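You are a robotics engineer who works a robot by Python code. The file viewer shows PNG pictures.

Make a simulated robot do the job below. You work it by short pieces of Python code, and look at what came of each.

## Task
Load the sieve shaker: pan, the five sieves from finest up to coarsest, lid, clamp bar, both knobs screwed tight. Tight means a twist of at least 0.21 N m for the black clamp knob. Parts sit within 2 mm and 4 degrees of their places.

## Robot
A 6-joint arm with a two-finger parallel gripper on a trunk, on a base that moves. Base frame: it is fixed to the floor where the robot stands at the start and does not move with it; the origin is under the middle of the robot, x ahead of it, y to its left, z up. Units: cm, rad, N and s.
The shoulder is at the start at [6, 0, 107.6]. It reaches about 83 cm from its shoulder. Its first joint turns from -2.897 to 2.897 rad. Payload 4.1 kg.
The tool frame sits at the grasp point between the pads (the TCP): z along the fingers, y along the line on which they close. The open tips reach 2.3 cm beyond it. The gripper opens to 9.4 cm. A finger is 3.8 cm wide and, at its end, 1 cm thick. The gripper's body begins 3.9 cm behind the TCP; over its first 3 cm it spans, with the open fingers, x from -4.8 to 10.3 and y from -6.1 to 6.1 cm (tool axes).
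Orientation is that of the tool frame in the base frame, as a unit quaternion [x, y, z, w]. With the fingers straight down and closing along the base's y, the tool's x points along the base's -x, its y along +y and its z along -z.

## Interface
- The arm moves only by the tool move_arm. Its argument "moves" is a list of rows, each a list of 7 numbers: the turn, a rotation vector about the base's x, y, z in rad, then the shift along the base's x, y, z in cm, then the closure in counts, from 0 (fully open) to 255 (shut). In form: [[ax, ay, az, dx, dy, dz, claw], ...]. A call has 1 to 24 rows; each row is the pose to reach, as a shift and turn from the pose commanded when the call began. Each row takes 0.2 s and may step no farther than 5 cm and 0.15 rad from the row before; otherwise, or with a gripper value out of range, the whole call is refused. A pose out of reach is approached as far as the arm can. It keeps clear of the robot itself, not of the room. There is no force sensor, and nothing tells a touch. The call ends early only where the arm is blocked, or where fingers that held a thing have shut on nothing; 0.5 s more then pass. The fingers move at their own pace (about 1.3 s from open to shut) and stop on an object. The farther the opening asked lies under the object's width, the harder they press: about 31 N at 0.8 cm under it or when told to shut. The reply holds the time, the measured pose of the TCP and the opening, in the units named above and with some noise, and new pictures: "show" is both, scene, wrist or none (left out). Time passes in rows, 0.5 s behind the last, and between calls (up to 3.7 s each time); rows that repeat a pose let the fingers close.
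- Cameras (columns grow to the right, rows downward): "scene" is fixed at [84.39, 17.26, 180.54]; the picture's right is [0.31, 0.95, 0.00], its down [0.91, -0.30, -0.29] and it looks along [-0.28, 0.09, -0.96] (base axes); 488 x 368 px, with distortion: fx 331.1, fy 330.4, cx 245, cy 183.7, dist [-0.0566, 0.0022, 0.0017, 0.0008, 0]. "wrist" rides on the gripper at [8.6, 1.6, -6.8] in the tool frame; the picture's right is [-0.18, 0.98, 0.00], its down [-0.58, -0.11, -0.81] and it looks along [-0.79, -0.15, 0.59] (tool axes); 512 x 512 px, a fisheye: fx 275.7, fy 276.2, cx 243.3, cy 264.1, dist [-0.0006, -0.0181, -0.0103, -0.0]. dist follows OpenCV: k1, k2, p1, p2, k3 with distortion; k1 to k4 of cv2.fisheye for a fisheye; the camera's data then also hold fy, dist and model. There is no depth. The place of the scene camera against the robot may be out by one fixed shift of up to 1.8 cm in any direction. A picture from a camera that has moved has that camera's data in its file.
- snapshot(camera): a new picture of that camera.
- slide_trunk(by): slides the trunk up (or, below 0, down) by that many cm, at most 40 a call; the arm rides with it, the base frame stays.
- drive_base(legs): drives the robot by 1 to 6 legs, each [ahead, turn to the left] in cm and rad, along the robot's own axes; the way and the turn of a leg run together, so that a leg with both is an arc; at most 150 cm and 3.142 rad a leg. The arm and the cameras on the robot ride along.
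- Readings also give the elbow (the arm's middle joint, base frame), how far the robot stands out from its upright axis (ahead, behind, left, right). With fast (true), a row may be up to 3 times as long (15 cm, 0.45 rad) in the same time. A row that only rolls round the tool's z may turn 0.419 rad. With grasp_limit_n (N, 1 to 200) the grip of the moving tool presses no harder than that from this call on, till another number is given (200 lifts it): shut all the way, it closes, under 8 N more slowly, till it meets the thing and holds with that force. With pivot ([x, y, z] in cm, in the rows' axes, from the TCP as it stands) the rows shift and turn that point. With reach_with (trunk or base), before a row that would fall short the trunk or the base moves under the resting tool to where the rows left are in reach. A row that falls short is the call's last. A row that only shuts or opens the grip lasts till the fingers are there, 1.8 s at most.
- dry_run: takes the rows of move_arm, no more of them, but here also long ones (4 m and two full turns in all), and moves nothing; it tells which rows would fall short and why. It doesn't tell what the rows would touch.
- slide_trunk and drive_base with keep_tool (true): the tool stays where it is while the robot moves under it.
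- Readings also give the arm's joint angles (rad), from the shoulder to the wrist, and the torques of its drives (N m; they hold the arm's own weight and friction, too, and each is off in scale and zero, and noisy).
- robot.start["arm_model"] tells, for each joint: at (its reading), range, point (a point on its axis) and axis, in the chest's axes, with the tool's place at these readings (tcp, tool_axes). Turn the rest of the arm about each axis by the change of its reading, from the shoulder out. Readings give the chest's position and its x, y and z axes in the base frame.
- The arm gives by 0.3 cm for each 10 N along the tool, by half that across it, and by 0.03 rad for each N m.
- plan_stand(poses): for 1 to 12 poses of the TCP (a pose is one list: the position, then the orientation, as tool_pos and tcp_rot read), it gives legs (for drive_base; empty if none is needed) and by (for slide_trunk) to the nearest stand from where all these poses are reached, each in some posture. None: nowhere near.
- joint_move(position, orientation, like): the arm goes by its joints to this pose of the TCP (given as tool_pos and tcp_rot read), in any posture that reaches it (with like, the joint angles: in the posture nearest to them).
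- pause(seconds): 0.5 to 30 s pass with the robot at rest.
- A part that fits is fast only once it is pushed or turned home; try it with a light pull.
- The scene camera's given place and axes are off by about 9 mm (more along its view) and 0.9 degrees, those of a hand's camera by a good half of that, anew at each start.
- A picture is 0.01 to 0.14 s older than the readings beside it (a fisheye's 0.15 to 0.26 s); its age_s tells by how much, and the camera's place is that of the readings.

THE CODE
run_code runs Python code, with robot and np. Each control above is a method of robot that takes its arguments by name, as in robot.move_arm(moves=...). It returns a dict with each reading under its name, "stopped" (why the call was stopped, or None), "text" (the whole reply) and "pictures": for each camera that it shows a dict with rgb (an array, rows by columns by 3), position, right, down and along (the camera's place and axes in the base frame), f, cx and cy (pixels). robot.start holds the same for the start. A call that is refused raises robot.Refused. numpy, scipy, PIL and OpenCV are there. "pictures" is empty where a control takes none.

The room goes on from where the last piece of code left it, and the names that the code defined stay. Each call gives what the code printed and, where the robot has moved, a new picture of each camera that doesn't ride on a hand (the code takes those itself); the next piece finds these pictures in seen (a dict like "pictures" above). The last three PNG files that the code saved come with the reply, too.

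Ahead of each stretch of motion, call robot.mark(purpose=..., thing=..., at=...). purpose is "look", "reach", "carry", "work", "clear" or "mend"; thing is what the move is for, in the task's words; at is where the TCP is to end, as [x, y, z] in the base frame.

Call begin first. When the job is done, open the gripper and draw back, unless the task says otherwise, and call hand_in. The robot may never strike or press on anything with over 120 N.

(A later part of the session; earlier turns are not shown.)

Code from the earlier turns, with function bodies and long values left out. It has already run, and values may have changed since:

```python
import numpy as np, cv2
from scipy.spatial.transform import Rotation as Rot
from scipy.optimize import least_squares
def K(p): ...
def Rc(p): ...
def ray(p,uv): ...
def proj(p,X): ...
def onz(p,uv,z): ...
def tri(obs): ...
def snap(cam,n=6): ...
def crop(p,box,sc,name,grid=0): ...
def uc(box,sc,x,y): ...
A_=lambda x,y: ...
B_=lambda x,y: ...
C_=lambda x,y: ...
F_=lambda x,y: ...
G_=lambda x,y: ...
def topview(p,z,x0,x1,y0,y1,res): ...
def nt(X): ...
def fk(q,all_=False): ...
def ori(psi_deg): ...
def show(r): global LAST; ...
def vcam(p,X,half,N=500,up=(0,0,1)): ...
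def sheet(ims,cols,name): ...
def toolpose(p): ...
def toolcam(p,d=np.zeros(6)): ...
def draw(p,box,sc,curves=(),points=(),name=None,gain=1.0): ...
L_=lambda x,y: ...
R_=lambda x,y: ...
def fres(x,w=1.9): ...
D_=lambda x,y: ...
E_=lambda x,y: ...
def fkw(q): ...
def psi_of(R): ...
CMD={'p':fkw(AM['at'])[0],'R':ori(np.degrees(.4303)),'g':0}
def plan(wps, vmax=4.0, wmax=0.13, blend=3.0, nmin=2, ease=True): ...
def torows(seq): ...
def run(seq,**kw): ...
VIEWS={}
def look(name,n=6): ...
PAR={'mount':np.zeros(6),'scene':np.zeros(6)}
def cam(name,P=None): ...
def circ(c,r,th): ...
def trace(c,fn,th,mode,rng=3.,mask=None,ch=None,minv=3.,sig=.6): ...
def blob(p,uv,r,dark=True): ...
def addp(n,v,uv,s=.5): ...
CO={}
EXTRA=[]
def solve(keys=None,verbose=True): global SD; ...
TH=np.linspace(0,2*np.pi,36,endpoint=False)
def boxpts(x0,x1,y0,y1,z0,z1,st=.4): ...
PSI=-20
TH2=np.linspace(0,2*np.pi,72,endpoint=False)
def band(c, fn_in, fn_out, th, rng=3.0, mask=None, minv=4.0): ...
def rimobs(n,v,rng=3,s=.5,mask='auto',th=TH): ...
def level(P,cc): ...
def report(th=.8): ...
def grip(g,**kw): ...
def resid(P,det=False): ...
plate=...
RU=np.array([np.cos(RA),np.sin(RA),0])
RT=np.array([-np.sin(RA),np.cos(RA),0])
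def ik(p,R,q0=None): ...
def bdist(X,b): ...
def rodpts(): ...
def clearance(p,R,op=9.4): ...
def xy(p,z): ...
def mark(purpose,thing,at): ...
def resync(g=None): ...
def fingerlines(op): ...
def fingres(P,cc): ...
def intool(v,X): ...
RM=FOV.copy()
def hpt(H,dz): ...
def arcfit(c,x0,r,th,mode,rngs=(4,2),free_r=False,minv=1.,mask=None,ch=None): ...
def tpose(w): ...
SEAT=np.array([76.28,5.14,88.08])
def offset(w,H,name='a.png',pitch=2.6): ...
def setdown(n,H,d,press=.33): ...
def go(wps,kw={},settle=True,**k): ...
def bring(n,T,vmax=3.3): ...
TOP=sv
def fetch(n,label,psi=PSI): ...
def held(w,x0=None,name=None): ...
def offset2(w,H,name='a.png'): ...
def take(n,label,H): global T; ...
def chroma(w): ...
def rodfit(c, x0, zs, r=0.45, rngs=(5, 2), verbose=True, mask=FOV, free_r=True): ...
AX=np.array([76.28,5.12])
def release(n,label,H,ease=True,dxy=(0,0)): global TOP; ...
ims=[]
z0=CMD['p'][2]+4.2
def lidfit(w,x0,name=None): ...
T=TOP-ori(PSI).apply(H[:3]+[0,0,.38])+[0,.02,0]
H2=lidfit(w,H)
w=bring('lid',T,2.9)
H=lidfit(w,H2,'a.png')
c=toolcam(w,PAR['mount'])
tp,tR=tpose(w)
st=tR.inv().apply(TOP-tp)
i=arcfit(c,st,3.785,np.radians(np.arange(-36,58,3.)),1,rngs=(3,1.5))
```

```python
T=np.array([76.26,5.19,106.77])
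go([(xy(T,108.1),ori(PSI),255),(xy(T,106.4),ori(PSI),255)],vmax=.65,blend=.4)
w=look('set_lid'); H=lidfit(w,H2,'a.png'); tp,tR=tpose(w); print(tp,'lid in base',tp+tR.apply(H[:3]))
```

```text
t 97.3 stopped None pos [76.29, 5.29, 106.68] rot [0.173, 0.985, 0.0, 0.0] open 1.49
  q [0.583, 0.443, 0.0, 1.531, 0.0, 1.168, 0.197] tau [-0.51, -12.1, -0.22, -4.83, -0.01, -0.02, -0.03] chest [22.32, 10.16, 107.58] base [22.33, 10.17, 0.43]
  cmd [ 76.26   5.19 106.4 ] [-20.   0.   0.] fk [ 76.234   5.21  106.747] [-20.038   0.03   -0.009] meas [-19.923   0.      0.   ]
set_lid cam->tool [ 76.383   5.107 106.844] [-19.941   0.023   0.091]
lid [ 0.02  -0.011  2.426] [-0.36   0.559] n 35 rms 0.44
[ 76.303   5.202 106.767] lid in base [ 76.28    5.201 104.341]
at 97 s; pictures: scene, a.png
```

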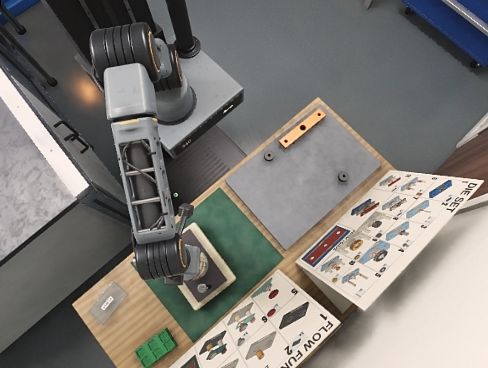

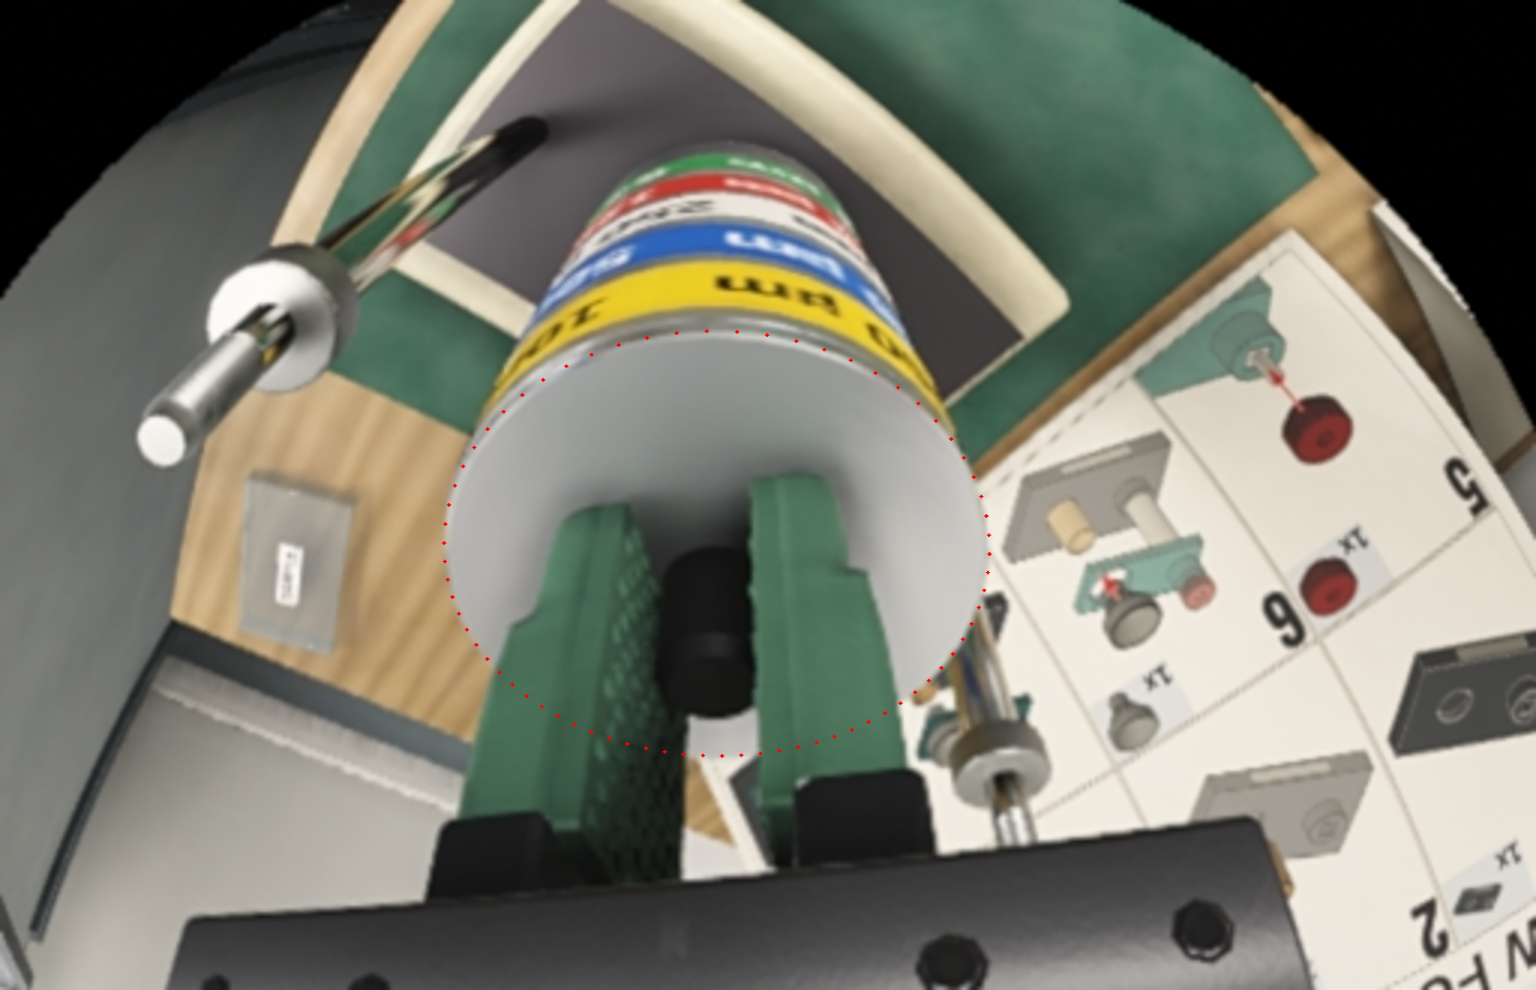

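```python
mark('clear','lid',xy(T,112))
T=np.array([76.26,5.16,106.77])
run([(T,ori(PSI),255),(T,ori(PSI),125)])
w=look('rel_lid'); H=lidfit(w,H); tp,tR=tpose(w); print(tp,'lid in base',tp+tR.apply(H[:3]))
K3=lambda x,y: uc((0,0),3,x,y)
obs=[('over_blue',G_(10,422)),('set_yellow',G_(19,434)),('over_yellow',K3(162,446)),('over_lid',K3(277,331)),('set_lid',K3(162,440))]
print('stud1 top',tri([(cam(v),u) for v,u in obs]))
ims=[]
for v,X,hb in [('rel_yellow',[69.44,2.82,105.5],62),('set_lid',[69.44,2.82,105.5],62),('over_lid',[69.44,2.82,105.5],62)]:
    c=cam(v); ims.append(vcam(c,X,3.3,560))
for v in ['set_lid','over_lid','rel_lid']: ims.append(vcam(cam(v),[83.1,7.4,105.5],3.3,560))
sheet(ims,3,'a.png')
print('barR',tri([(cam('S0'),A_(694,171)),(cam('pre_red'),K3(125,266))]))
print('barC',tri([(cam('S0'),A_(579,263)),(cam('pre_red'),K3(66,630))]))
print('barL',tri([(cam('S0'),A_(461,357)),(cam('pre_red'),K3(72,820)),(cam('pre_blue'),G_(43,343)),(cam('W1'),D_(897,228))]))
sheet([vcam(cam('g_red'),[45.5,53,85],7,800),vcam(cam('g_blue'),[49,43,85],7,800)],2,'b.png')
```

```text
t 98.4 stopped None pos [76.29, 5.29, 106.66] rot [0.173, 0.985, 0.0, 0.0] open 4.79
  q [0.583, 0.443, 0.0, 1.531, 0.0, 1.168, 0.197] tau [-0.33, -14.83, -0.07, -6.95, -0.02, -0.03, -0.07] chest [22.35, 10.16, 107.56] base [22.33, 10.17, 0.43]
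  cmd [ 76.26   5.16 106.77] [-20.   0.   0.] fk [ 76.234   5.21  106.747] [-20.038   0.03   -0.009] meas [-19.923   0.      0.   ]
rel_lid cam->tool [ 76.382   5.106 106.822] [-19.943   0.033   0.086]
lid [ 0.035 -0.011  2.341] [0.034 0.45 ] n 31 rms 0.19
[ 76.302   5.202 106.753] lid in base [ 76.265   5.206 104.412]
stud1 top (array([ 69.413,   2.92 , 107.189]), [array([-2.4, -1.5]), array([0.2, 0.8]), array([ 2.3, -2.7]), array([-0.2,  1.4]), array([-0.3,  1.6])])
barR (array([44.12 , 56.137, 85.481]), [array([0., 0.]), array([-0.2, -0.1])])
barC (array([46.671, 49.434, 85.303]), [array([0., 0.]), array([-0.1, -0. ])])
barL (array([49.34 , 42.69 , 85.395]), [array([0.1, 0.1]), array([-0.7,  0.6]), array([ 0.4, -1.1]), array([-0.2, -0.1])])
at 98 s; pictures: scene, a.png, b.png
```

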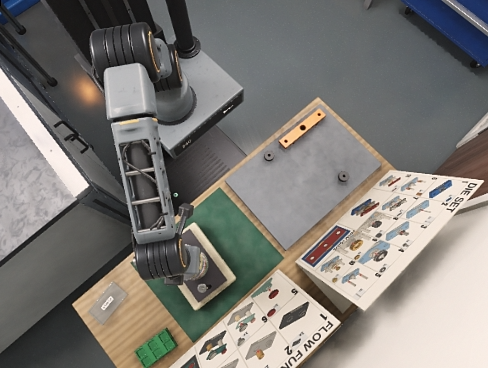

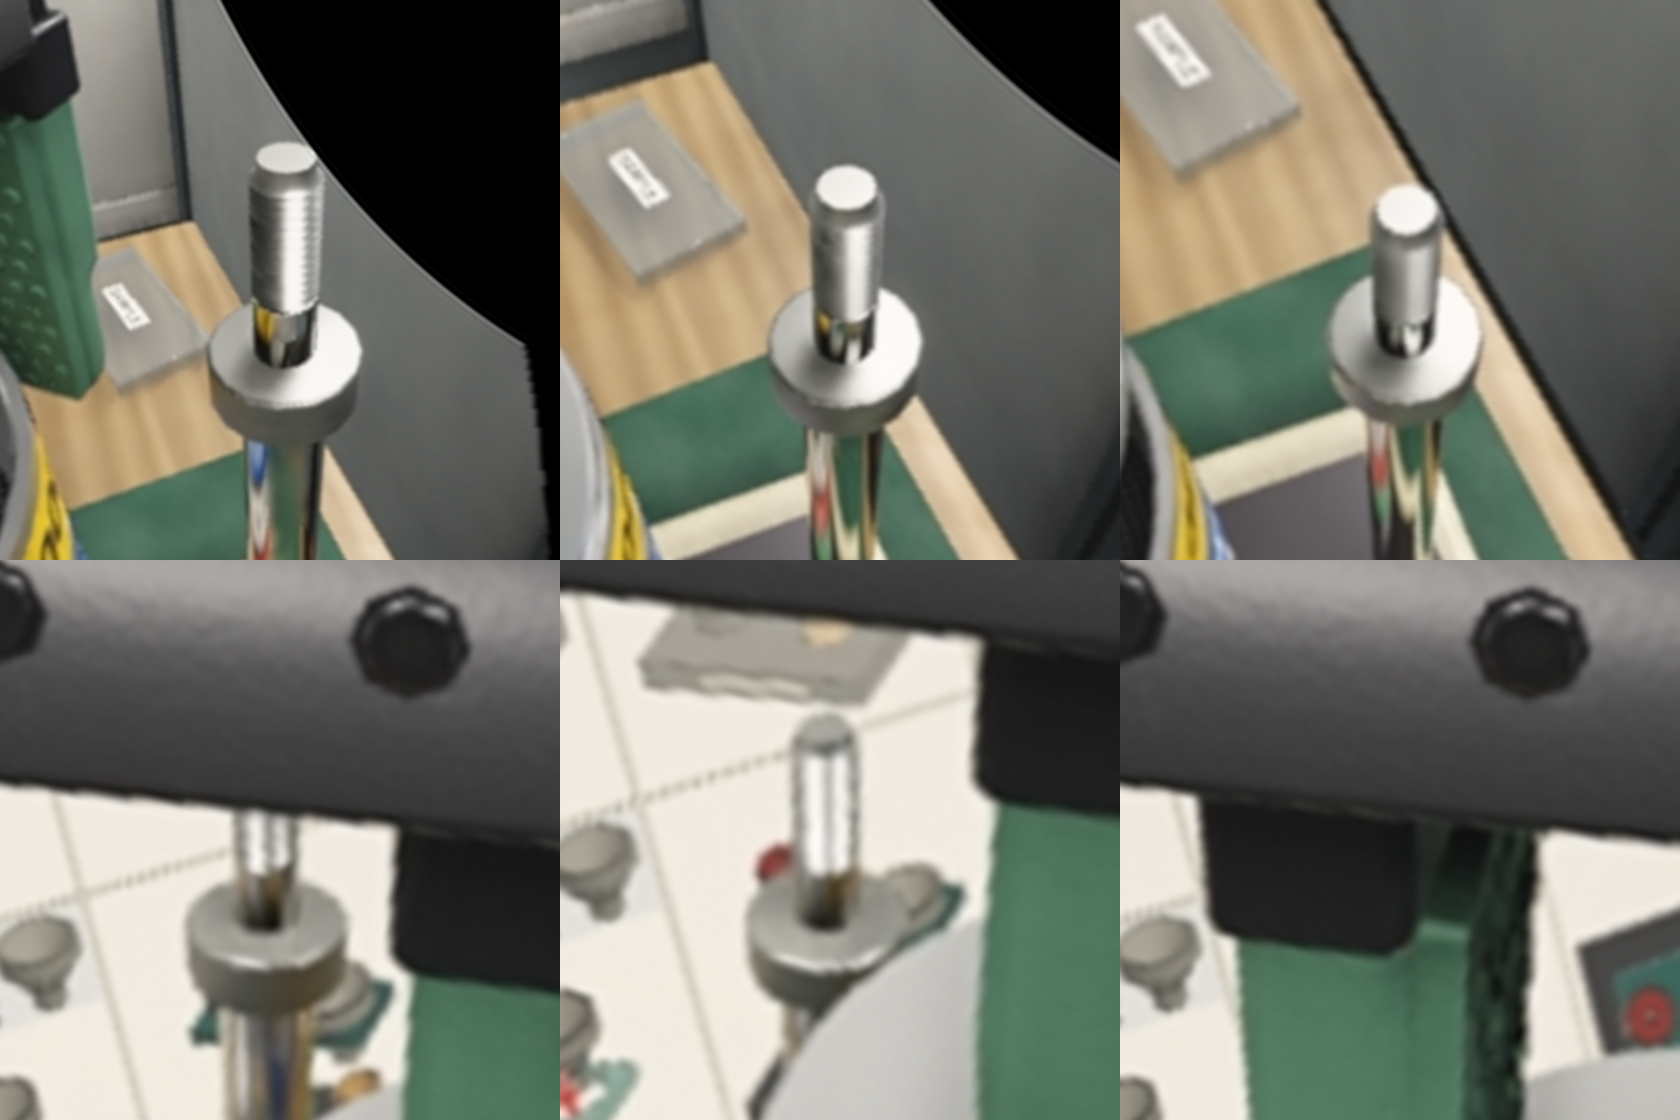

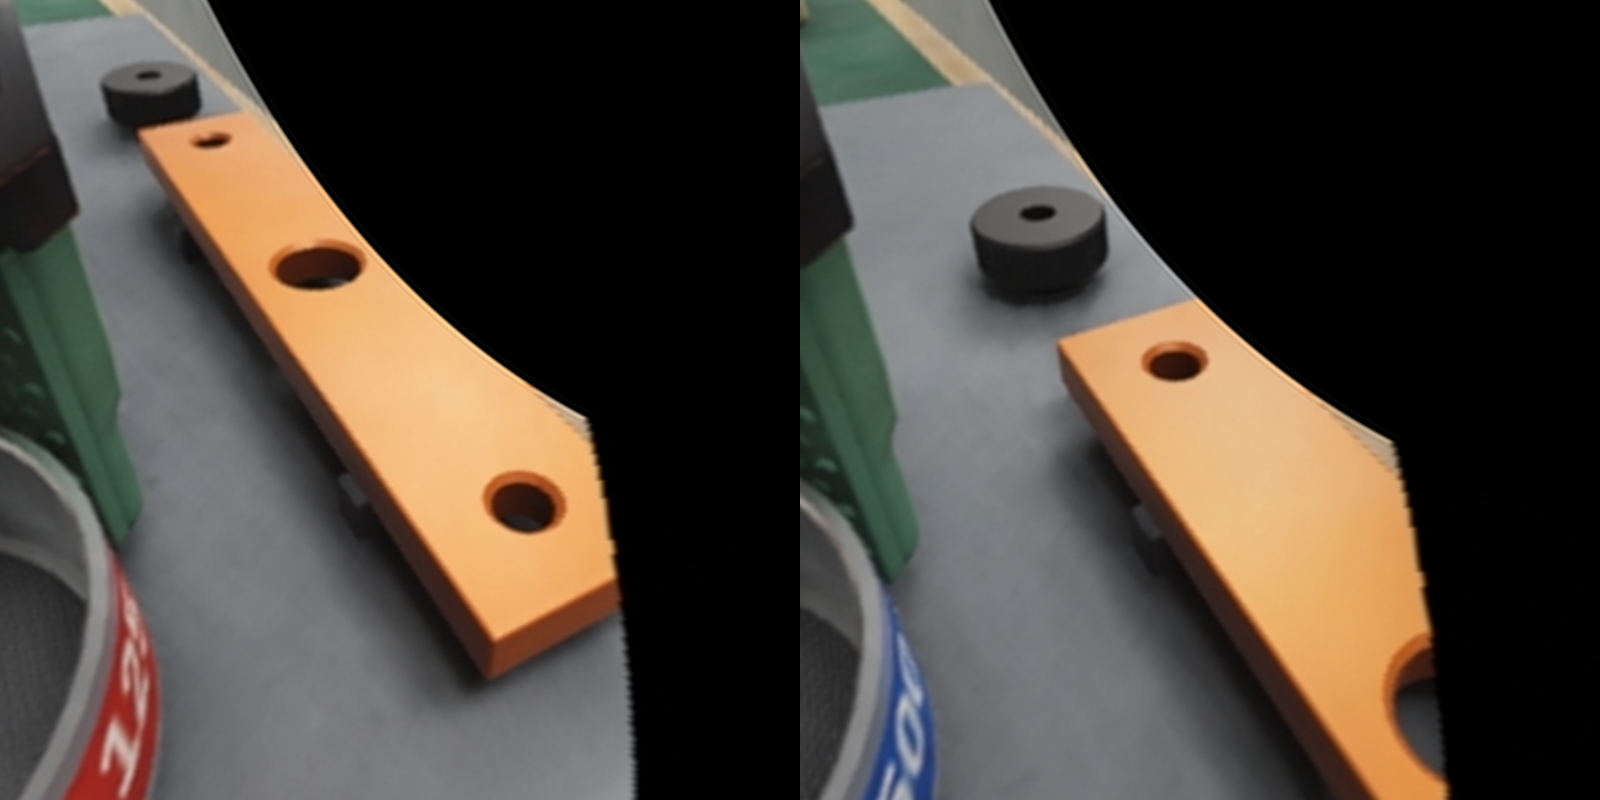

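```python
PAR['c_st1']=np.array([69.43,2.85,107.2]); PAR['r_st']=np.array([.28]); PAR['c_col1']=np.array([69.43,2.85,104.3]); PAR['c_col2']=np.array([83.1,7.55,104.3]); PAR['r_col']=np.array([.98])
VS=['rel_yellow','set_lid','over_lid']
for v in VS: PAR['v_'+v]=np.zeros(6)
def vpix(c,X,half,N,x,y):
    X=np.asarray(X,float); a=X-c['position']; a/=np.linalg.norm(a); r_=np.cross(a,(0,0,1)); r_/=np.linalg.norm(r_); d_=np.cross(a,r_)
    return proj(c,X+(x/(N-1)*2-1)*half*r_+(y/(N-1)*2-1)*half*d_)[0]
X1=[69.44,2.82,105.5]; X2=[83.1,7.4,105.5]
addp('st1','rel_yellow',vpix(cam('rel_yellow'),X1,3.3,560,286,158),.7); addp('st1','set_lid',vpix(cam('set_lid'),X1,3.3,560,846.5-560,188),.5); addp('st1','over_lid',vpix(cam('over_lid'),X1,3.3,560,1405.5-1120,210),.5)
addp('st2','over_lid',vpix(cam('over_lid'),X2,3.3,560,825-560,731-560),.5)
addp('col2','set_lid',vpix(cam('set_lid'),X2,3.3,560,266,922-560),.6); addp('col2','over_lid',vpix(cam('over_lid'),X2,3.3,560,827-560,921-560),.8)
addp('col1','rel_yellow',vpix(cam('rel_yellow'),X1,3.3,560,284,349),1.2); addp('col1','set_lid',vpix(cam('set_lid'),X1,3.3,560,845.5-560,340),1.); addp('col1','over_lid',vpix(cam('over_lid'),X1,3.3,560,1405.5-1120,333),1.)
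addp('col1','S0',B_(228,281),.3); addp('col2','S0',B_(558,748),.3)
PAR['p_st1']=PAR.pop('c_st1'); PAR['p_col1']=PAR.pop('c_col1'); PAR['p_col2']=PAR.pop('c_col2'); PAR['p_st2']=xy(PAR['p_col2'],107.2); PAR.pop('r_st'); PAR.pop('r_col')
def studs(P,cc):
    return {'studs':np.r_[P['p_st1'][:2]-P['p_col1'][:2],P['p_st2'][:2]-P['p_col2'][:2],P['p_st1'][2]-P['p_st2'][2],P['p_col1'][2]-P['p_col2'][2]]/.01,
            'mid':((P['p_st1']+P['p_st2'])[:2]/2-AX)/.1}
EXTRA[:]=[fingres,level,plate,studs]
solve(['p_st1','p_st2','p_col1','p_col2']+['v_'+v for v in VS])
dv=PAR['p_st2']-PAR['p_st1']; print(np.linalg.norm(dv),np.degrees(np.arctan2(dv[1],dv[0])),(PAR['p_st2']+PAR['p_st1'])/2)
for k,v in resid(PAR,True).items():
    if k[1] in('st1','st2','col1','col2'): print(k,v)
cr=cam('g_red'); cb=cam('g_blue'); XR=[45.5,53,85]; XB=[49,43,85]
hR=tri([(cam('S0'),A_(694,171)),(cr,vpix(cr,XR,7,800,524,501))]); hC=tri([(cam('S0'),A_(579,263)),(cr,vpix(cr,XR,7,800,318,264))]); hL=tri([(cam('S0'),A_(461,357)),(cr,vpix(cr,XR,7,800,211,139)),(cb,vpix(cb,XB,7,800,374,360))])
print(hR,hC,hL,sep='\n'); dv=hR[0]-hL[0]; print(np.linalg.norm(dv),np.degrees(np.arctan2(dv[1],dv[0])))
zb=np.mean([hR[0][2],hC[0][2],hL[0][2]])
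co=onz(cr,vpix(cr,XR,7,800,497,640),zb)[0]; print('corner',co,[ (round(t,2),np.round(proj(cr,co-[0,0,t])[0]-vpix(cr,XR,7,800,489,680),1)) for t in (.8,.9,1.,1.1)])
u=dv/np.linalg.norm(dv); print((co-hC[0])@u,np.cross(u,co-hC[0]))
```

```text
rms 0.5532831137436389
p_st1 [ 69.384   2.808 107.07 ] +- [0.03  0.047 0.049]
p_st2 [ 83.16    7.493 107.07 ] +- [0.061 0.042 0.049]
p_col1 [ 69.385   2.807 104.277] +- [0.031 0.047 0.064]
p_col2 [ 83.16    7.493 104.277] +- [0.06  0.042 0.064]
v_rel_yellow [ 0.01   0.022 -0.029  0.    -0.    -0.   ] +- [0.032 0.047 0.038 0.002 0.002 0.003]
v_set_lid [ 0.013 -0.048 -0.005 -0.     0.    -0.   ] +- [0.031 0.039 0.033 0.002 0.002 0.003]
v_over_lid [ 0.009 -0.06   0.04  -0.    -0.     0.   ] +- [0.031 0.038 0.038 0.002 0.002 0.003]
14.550483805428632 18.783533220034037 [ 76.272   5.151 107.07 ]
('p', 'st1', 'rel_yellow') [ 0.37  -0.223]
('p', 'st1', 'set_lid') [0.002 0.206]
('p', 'st1', 'over_lid') [-0.355  0.078]
('p', 'st2', 'over_lid') [-0.131  0.116]
('p', 'col2', 'set_lid') [-0.573 -0.2  ]
('p', 'col2', 'over_lid') [0.229 0.648]
('p', 'col1', 'rel_yellow') [-0.17  -0.002]
('p', 'col1', 'set_lid') [0.258 0.012]
('p', 'col1', 'over_lid') [0.105 0.149]
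('p', 'col1', 'S0') [ 0.266 -0.98 ]
('p', 'col2', 'S0') [ 1.257 -0.433]
(array([44.155, 56.063, 85.665]), [array([-0. , -0.1]), array([0.6, 0.2])])
(array([46.755, 49.332, 85.594]), [array([-0. , -0.1]), array([0.4, 0.1])])
(array([49.373, 42.609, 85.614]), [array([-0., -0.]), array([0.3, 0.1]), array([-0.3, -0.2])])
14.430896805035992 111.19860008682546
corner [44.961 58.065 85.625] [(0.8, array([-2.6,  0.9])), (0.9, array([-1.2,  0.2])), (1.0, array([ 0.1, -0.4])), (1.1, array([ 1.4, -1. ]))]
8.790382477369054 [-0.002  0.005 -1.485]
at 98 s; pictures: none, as the robot has not moved
```

```python
BC=np.array([46.76,49.33,85.62]); PB=111.2-180
mark('reach','clamp bar',xy(BC,86.9))
wps=[(xy(CMD['p'],111),ori(PSI),125),(xy(SEAT+9*RT,110.5),ori(PSI-6),125),(xy(BC,92),ori(PB),115),(xy(BC,86.92),ori(PB),115)]
print(len(plan(wps,vmax=3.8,blend=1.8)),ik(wps[-1][0],wps[-1][1]))
go(wps,vmax=3.8,blend=1.8)
w=look('pre_bar')
def barpts(x):
    R=Rot.from_rotvec([0,x[3],x[4]]); o=[circ([s*7.22,0,0],.66,TH[::2]) for s in(-1,1)]+[circ([0,0,0],1.05,TH)]
    o+=[np.array([[t,s*1.5,0] for t in np.arange(-8.8,8.81,.4) for s in(-1,1)])]
    return x[:3]+R.apply(np.vstack(o))
c=toolcam(w,PAR['mount']); draw(c,(0,0,512,330),3,[(proj(c,barpts(np.array([0,0,1.3,0,0]))),(0,0,255))],name='a.png');
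```

```text
20 (array([-0.662,  0.598,  0.   ,  1.993, -0.   ,  0.55 ,  2.293]), np.float64(1.0231815394945443e-12))
t 102.9 stopped None pos [46.42, 49.3, 86.75] rot [0.565, 0.825, 0.0, -0.001] open 5.08
  q [-0.665, 0.597, 0.0, 2.0, 0.003, 0.546, 2.29] tau [-0.44, -14.69, -0.41, -4.09, 0.08, -0.22, -0.11] chest [22.34, 10.16, 107.57] base [22.33, 10.17, 0.43]
  cmd [46.76 49.33 86.92] [-68.8   0.    0. ] fk [46.54  49.203 86.827] [-68.599   0.01   -0.127] meas [-68.811   0.095  -0.065]
pre_bar cam->tool [46.698 48.958 86.824] [-68.643   0.048  -0.049]
at 103 s; pictures: scene, a.png
```

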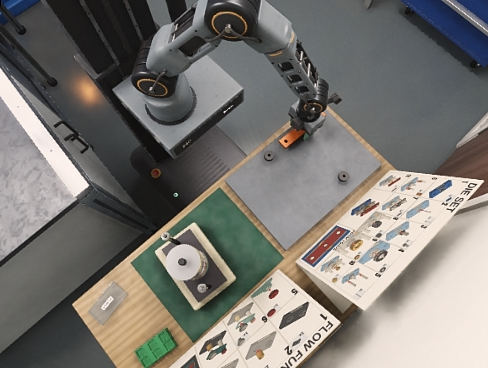

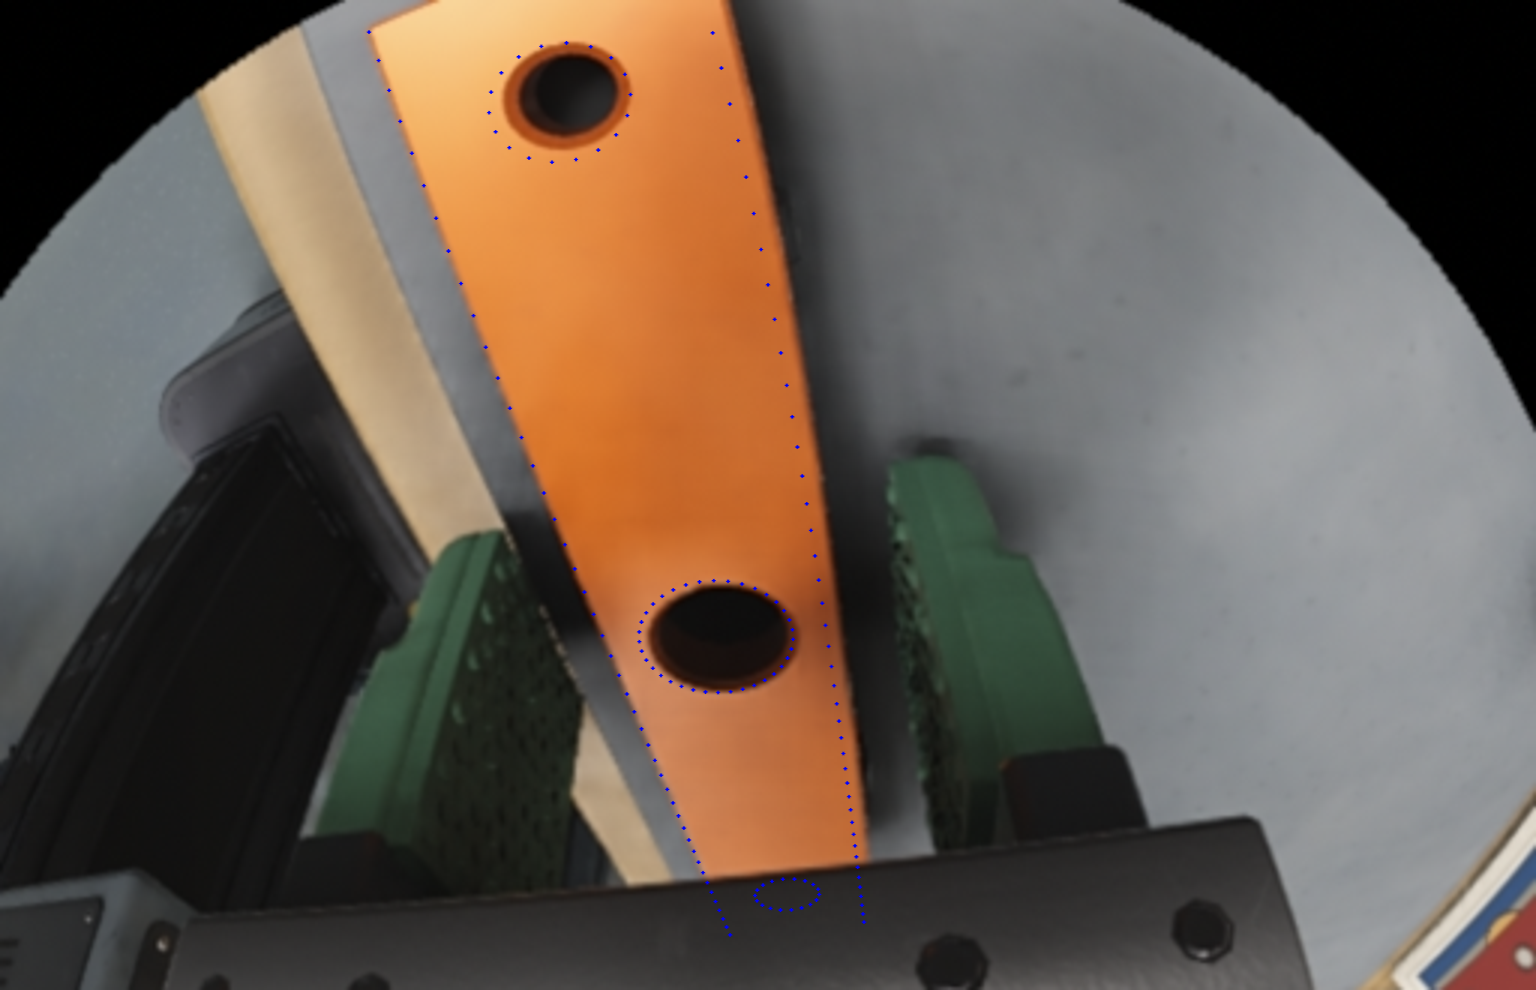

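```python
grip(255); w=look('g_bar')
def barfit(w,x0,name=None,hw=1.55,fixshape=False):
    c=toolcam(w,PAR['mount']); x=np.array(x0,float); x00=x.copy()
    Tf=lambda x,P:x[:3]+Rot.from_rotvec([0,x[3],x[4]]).apply(P)
    fs=[(lambda x,t:Tf(x,circ([x[8],0,0],x[5],t)),TH,1),(lambda x,t:Tf(x,circ([0,0,0],x[6],t)),TH,1),
        (lambda x,t:Tf(x,np.c_[t,0*t+x[7],0*t]),np.arange(2.6,8.5,.3),'abs'),(lambda x,t:Tf(x,np.c_[t,0*t-x[7],0*t]),np.arange(-5,8.5,.4),'abs')]
    for rng in(6,3,1.6):
        A=[trace(c,lambda t:f(x,t),th,m,rng,RM,ch=(1,0,-.6),minv=2) for f,th,m in fs]
        s=least_squares(lambda y:np.concatenate([((proj(c,f[0](y,a[:,0]))-a[:,1:3])*a[:,3:5]).sum(1)/.4 for f,a in zip(fs,A)]+[(y[5:]-x00[5:])/.002 if fixshape else [(y[7]-hw)/.05,(y[8]-7.22)/.01]]),x,loss='soft_l1',x_scale='jac'); x=s.x
    print('bar',x[:3],np.degrees(x[3:5]),x[5:],[len(a) for a in A],round(float(np.sqrt(np.mean(s.fun**2)))*.4,2))
    if name: draw(c,(0,0,512,330),3,[(proj(c,f(x,th)),(0,0,255)) for f,th,m in fs],name=name)
    return x
B=barfit(w,[0,0,1.3,0,0,.6,1.02,1.55,7.22],'a.png',hw=LAST['opening']/2+.02)
```

```text
t 103.9 stopped None pos [46.64, 49.19, 86.78] rot [0.565, 0.825, 0.0, -0.001] open 3.17
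  q [-0.661, 0.597, 0.0, 2.0, 0.003, 0.546, 2.288] tau [-0.54, -14.64, -0.06, -4.66, -0.08, -0.13, 0.02] chest [22.34, 10.17, 107.56] base [22.33, 10.17, 0.43]
  cmd [46.76 49.33 86.92] [-68.8   0.    0. ] fk [46.686 49.127 86.827] [-68.714   0.01   -0.127] meas [-68.811   0.095  -0.065]
g_bar cam->tool [46.765 48.918 86.853] [-68.59    0.116  -0.035]
bar [ 0.098 -0.005  1.272] [0.158 0.253] [0.448 0.986 1.58  7.22 ] [36, 29, 18, 34] 0.26
at 104 s; pictures: scene, a.png
```

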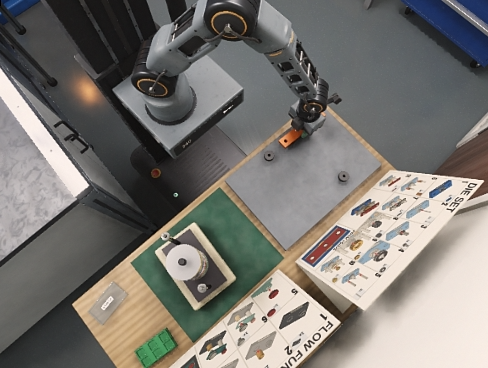

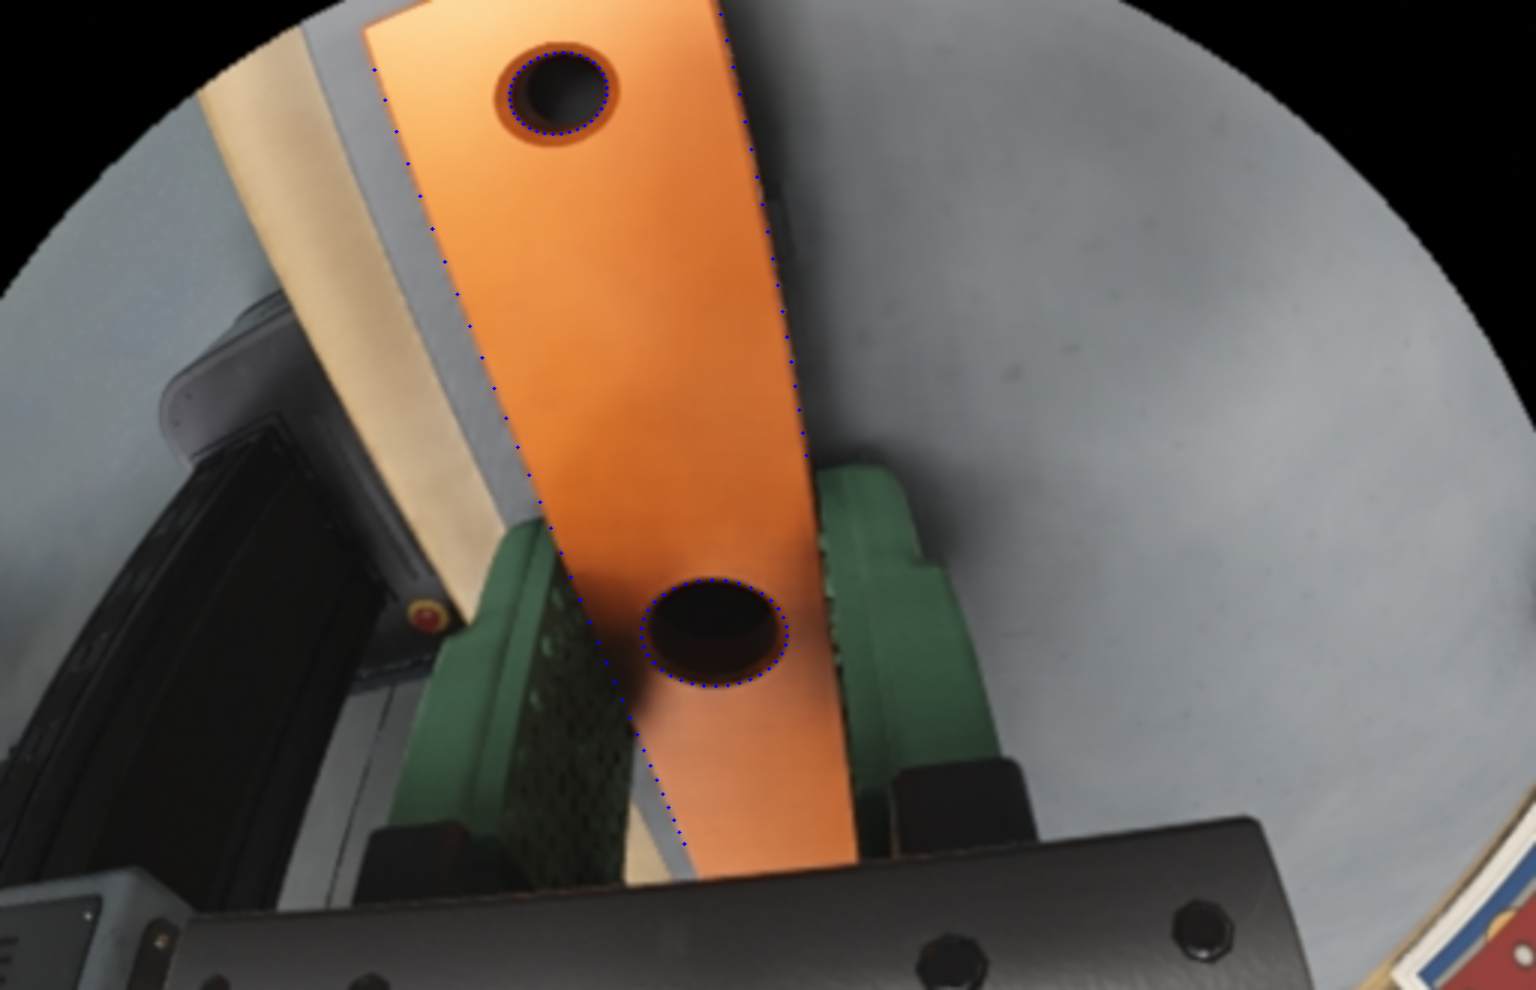

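```python
MID=np.array([76.275,5.15,104.3]); PR=18.9
T=MID-ori(PR).apply([B[0],B[1],B[2]+1.0]); print(T); mark('carry','clamp bar',T)
go([(CMD['p']+[0,0,1.2],ori(PB),255)],vmax=.9,settle=False)
w=look('l_bar',3); B2=barfit(w,B,fixshape=True)
assert np.abs(B2[:3]-B[:3]).max()<.08 and abs(B2[3]-B[3])<.015
wps=[(xy(CMD['p'],92),ori(PB),255),(xy(T+13*RT,111.5),ori(PR-6),255),(xy(T,111.5),ori(PR),255),(xy(T,110.0),ori(PR),255)]
print(len(plan(wps,vmax=3.2,blend=1.6)),ik(xy(T,111.5),ori(PR)))
go(wps,vmax=3.2,blend=1.6)
w=look('over_bar'); B2=barfit(w,B,fixshape=True); c=cam('over_bar')
cs=[(proj(c,circ(PAR['p_st1'],.29,TH[::2])),(255,0,0)),(proj(c,circ(PAR['p_st2'],.29,TH[::2])),(255,0,0)),(proj(c,circ([76.28,5.17,104.32],4.01,TH2)),(0,255,0)),(proj(c,circ([76.28,5.17,106.3],.62,TH[::2])),(0,255,0))]
draw(c,(0,0,512,330),3,cs,name='a.png'); draw(c,(155,0,220,60),14,cs,name='b.png');
```

```text
[ 76.366   5.187 106.572]
t 104.8 stopped None pos [46.73, 49.27, 87.95] rot [0.565, 0.825, 0.0, -0.001] open 3.17
  q [-0.663, 0.569, 0.0, 1.997, 0.003, 0.578, 2.29] tau [-0.39, -14.61, -0.08, -4.71, 0.0, -0.11, -0.03] chest [22.34, 10.17, 107.56] base [22.33, 10.17, 0.43]
  cmd [46.76 49.33 88.12] [-68.8   0.    0. ] fk [46.673 49.284 88.042] [-68.711  -0.025  -0.172] meas [-68.811   0.095  -0.065]
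l_bar cam->tool [46.818 49.182 88.069] [-68.556   0.1    -0.151]
bar [ 0.099 -0.003  1.271] [0.114 0.23 ] [0.448 0.987 1.58  7.22 ] [36, 26, 18, 32] 0.26
22 (array([ 0.583,  0.411,  0.   ,  1.435,  0.   ,  1.296, -0.483]), np.float64(3.211653165635653e-11))
t 109.6 stopped None pos [76.31, 5.38, 109.87] rot [-0.167, 0.986, -0.001, 0.0] open 3.17
  q [0.579, 0.415, 0.0, 1.473, -0.002, 1.251, -0.483] tau [-0.8, -15.81, -0.19, -7.6, -0.13, -0.14, -0.01] chest [22.36, 10.17, 107.56] base [22.33, 10.17, 0.43]
  cmd [ 76.366   5.187 110.   ] [18.9  0.   0. ] fk [ 76.287   5.366 110.023] [19.188 -0.072 -0.165] meas [19.226  0.019 -0.113]
over_bar cam->tool [ 76.413   5.385 109.997] [19.225  0.096 -0.052]
bar [ 0.096 -0.044  1.42 ] [1.658 0.623] [0.447 0.938 1.581 7.22 ] [34, 30, 18, 33] 0.96
at 110 s; pictures: scene, a.png, b.png
```

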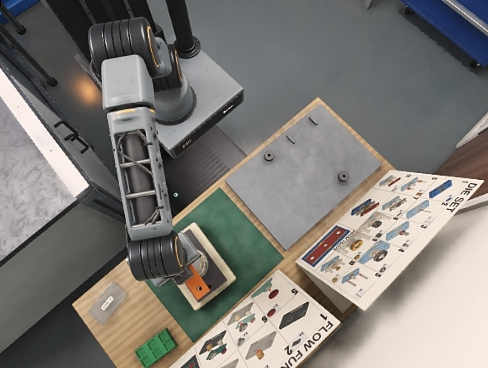

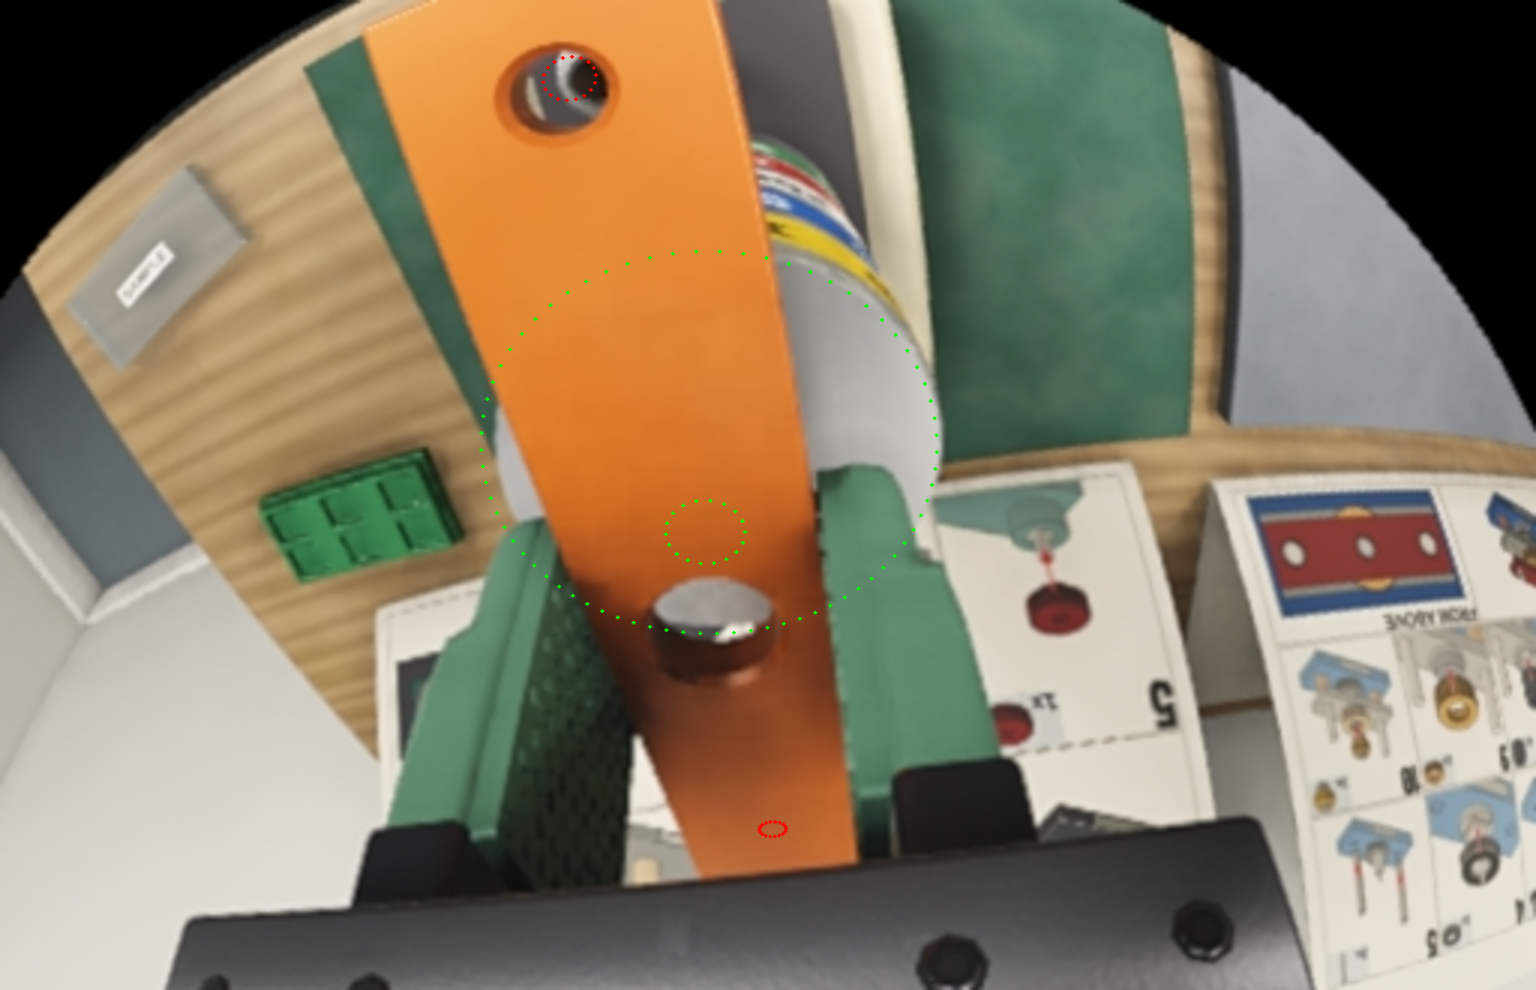

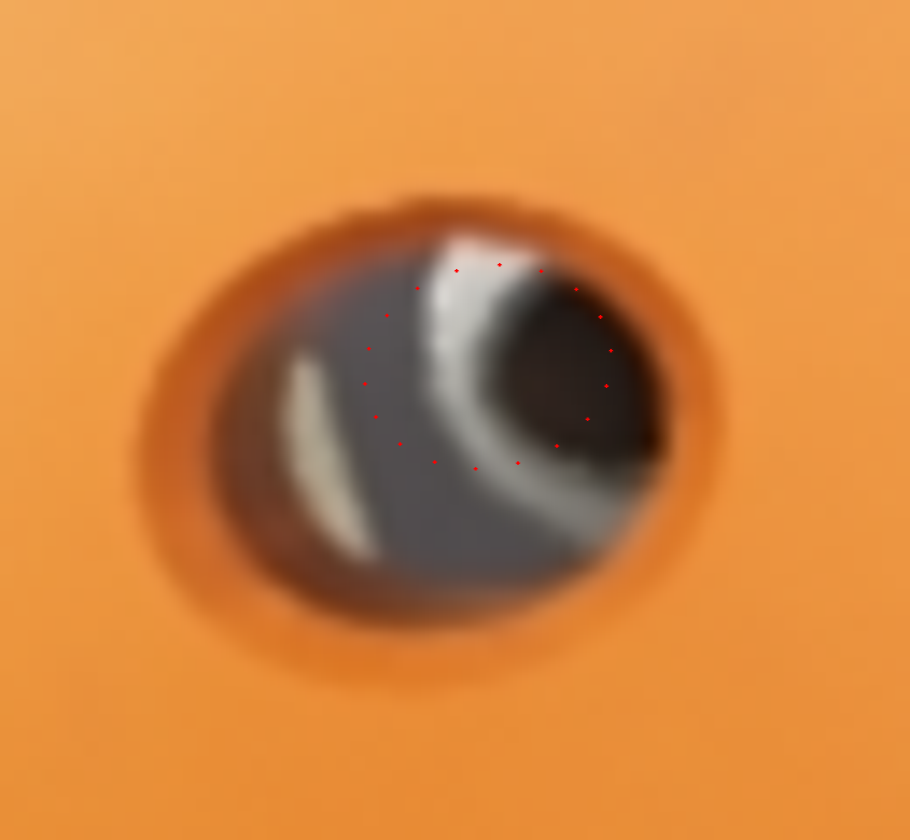

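```python
def rest(s=.5):
    r=robot.pause(seconds=s); show(r); f=fkw(r['joint angles']); print('  cmd',CMD['p'],psi_of(CMD['R']),'fk',f[0],psi_of(f[1])); return r
rest(); w=look('over_bar2'); c=cam('over_bar2'); S7=snap('scene'); VIEWS['S7']=S7
cs=[(proj(c,circ(PAR['p_st1'],.29,TH[::2])),(255,0,0)),(proj(c,circ(PAR['p_st1']-[0,0,.15],.4,TH[::2])),(255,255,0)),(proj(c,circ(PAR['p_col1'],.98,TH)),(0,255,255)),(proj(c,circ(PAR['p_col2'],.98,TH)),(0,255,255)),(proj(c,circ([76.28,5.17,104.32],4.01,TH2)),(0,255,0)),(proj(c,[PAR['p_mat2'],PAR['p_mat3']]),(255,0,0))]
draw(c,(0,0,512,330),3,cs,name='a.png'); draw(c,(155,0,220,60),14,cs,name='b.png');
cS=cam('S7'); tp,tR=tpose(w); Rb=Rot.from_rotvec([0,B[3],B[4]]); hf=tp+tR.apply(B[:3]+Rb.apply([-7.22,0,0])); print('far hole',hf)
draw(cS,(180,262,225,307),20,[(proj(cS,circ(hf,.55,TH[::3])),(0,255,0)),(proj(cS,circ(PAR['p_st2'],.4,TH[::3])),(0,0,255))],name='c.png');
```

```text
t 110.1 stopped None pos [76.29, 5.4, 109.9] rot [-0.167, 0.986, -0.001, 0.0] open 3.17
  q [0.579, 0.415, 0.0, 1.473, -0.002, 1.253, -0.482] tau [-0.32, -15.71, -0.52, -7.62, 0.0, -0.06, -0.08] chest [22.36, 10.16, 107.56] base [22.33, 10.17, 0.43]
  cmd [ 76.366   5.187 110.   ] [18.9  0.   0. ] fk [ 76.252   5.372 110.023] [19.13   0.029 -0.112]
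over_bar2 cam->tool [ 76.402   5.399 110.035] [19.182  0.103 -0.039]
far hole [ 83.053   7.693 108.696]
at 110 s; pictures: scene, a.png, b.png, c.png
```

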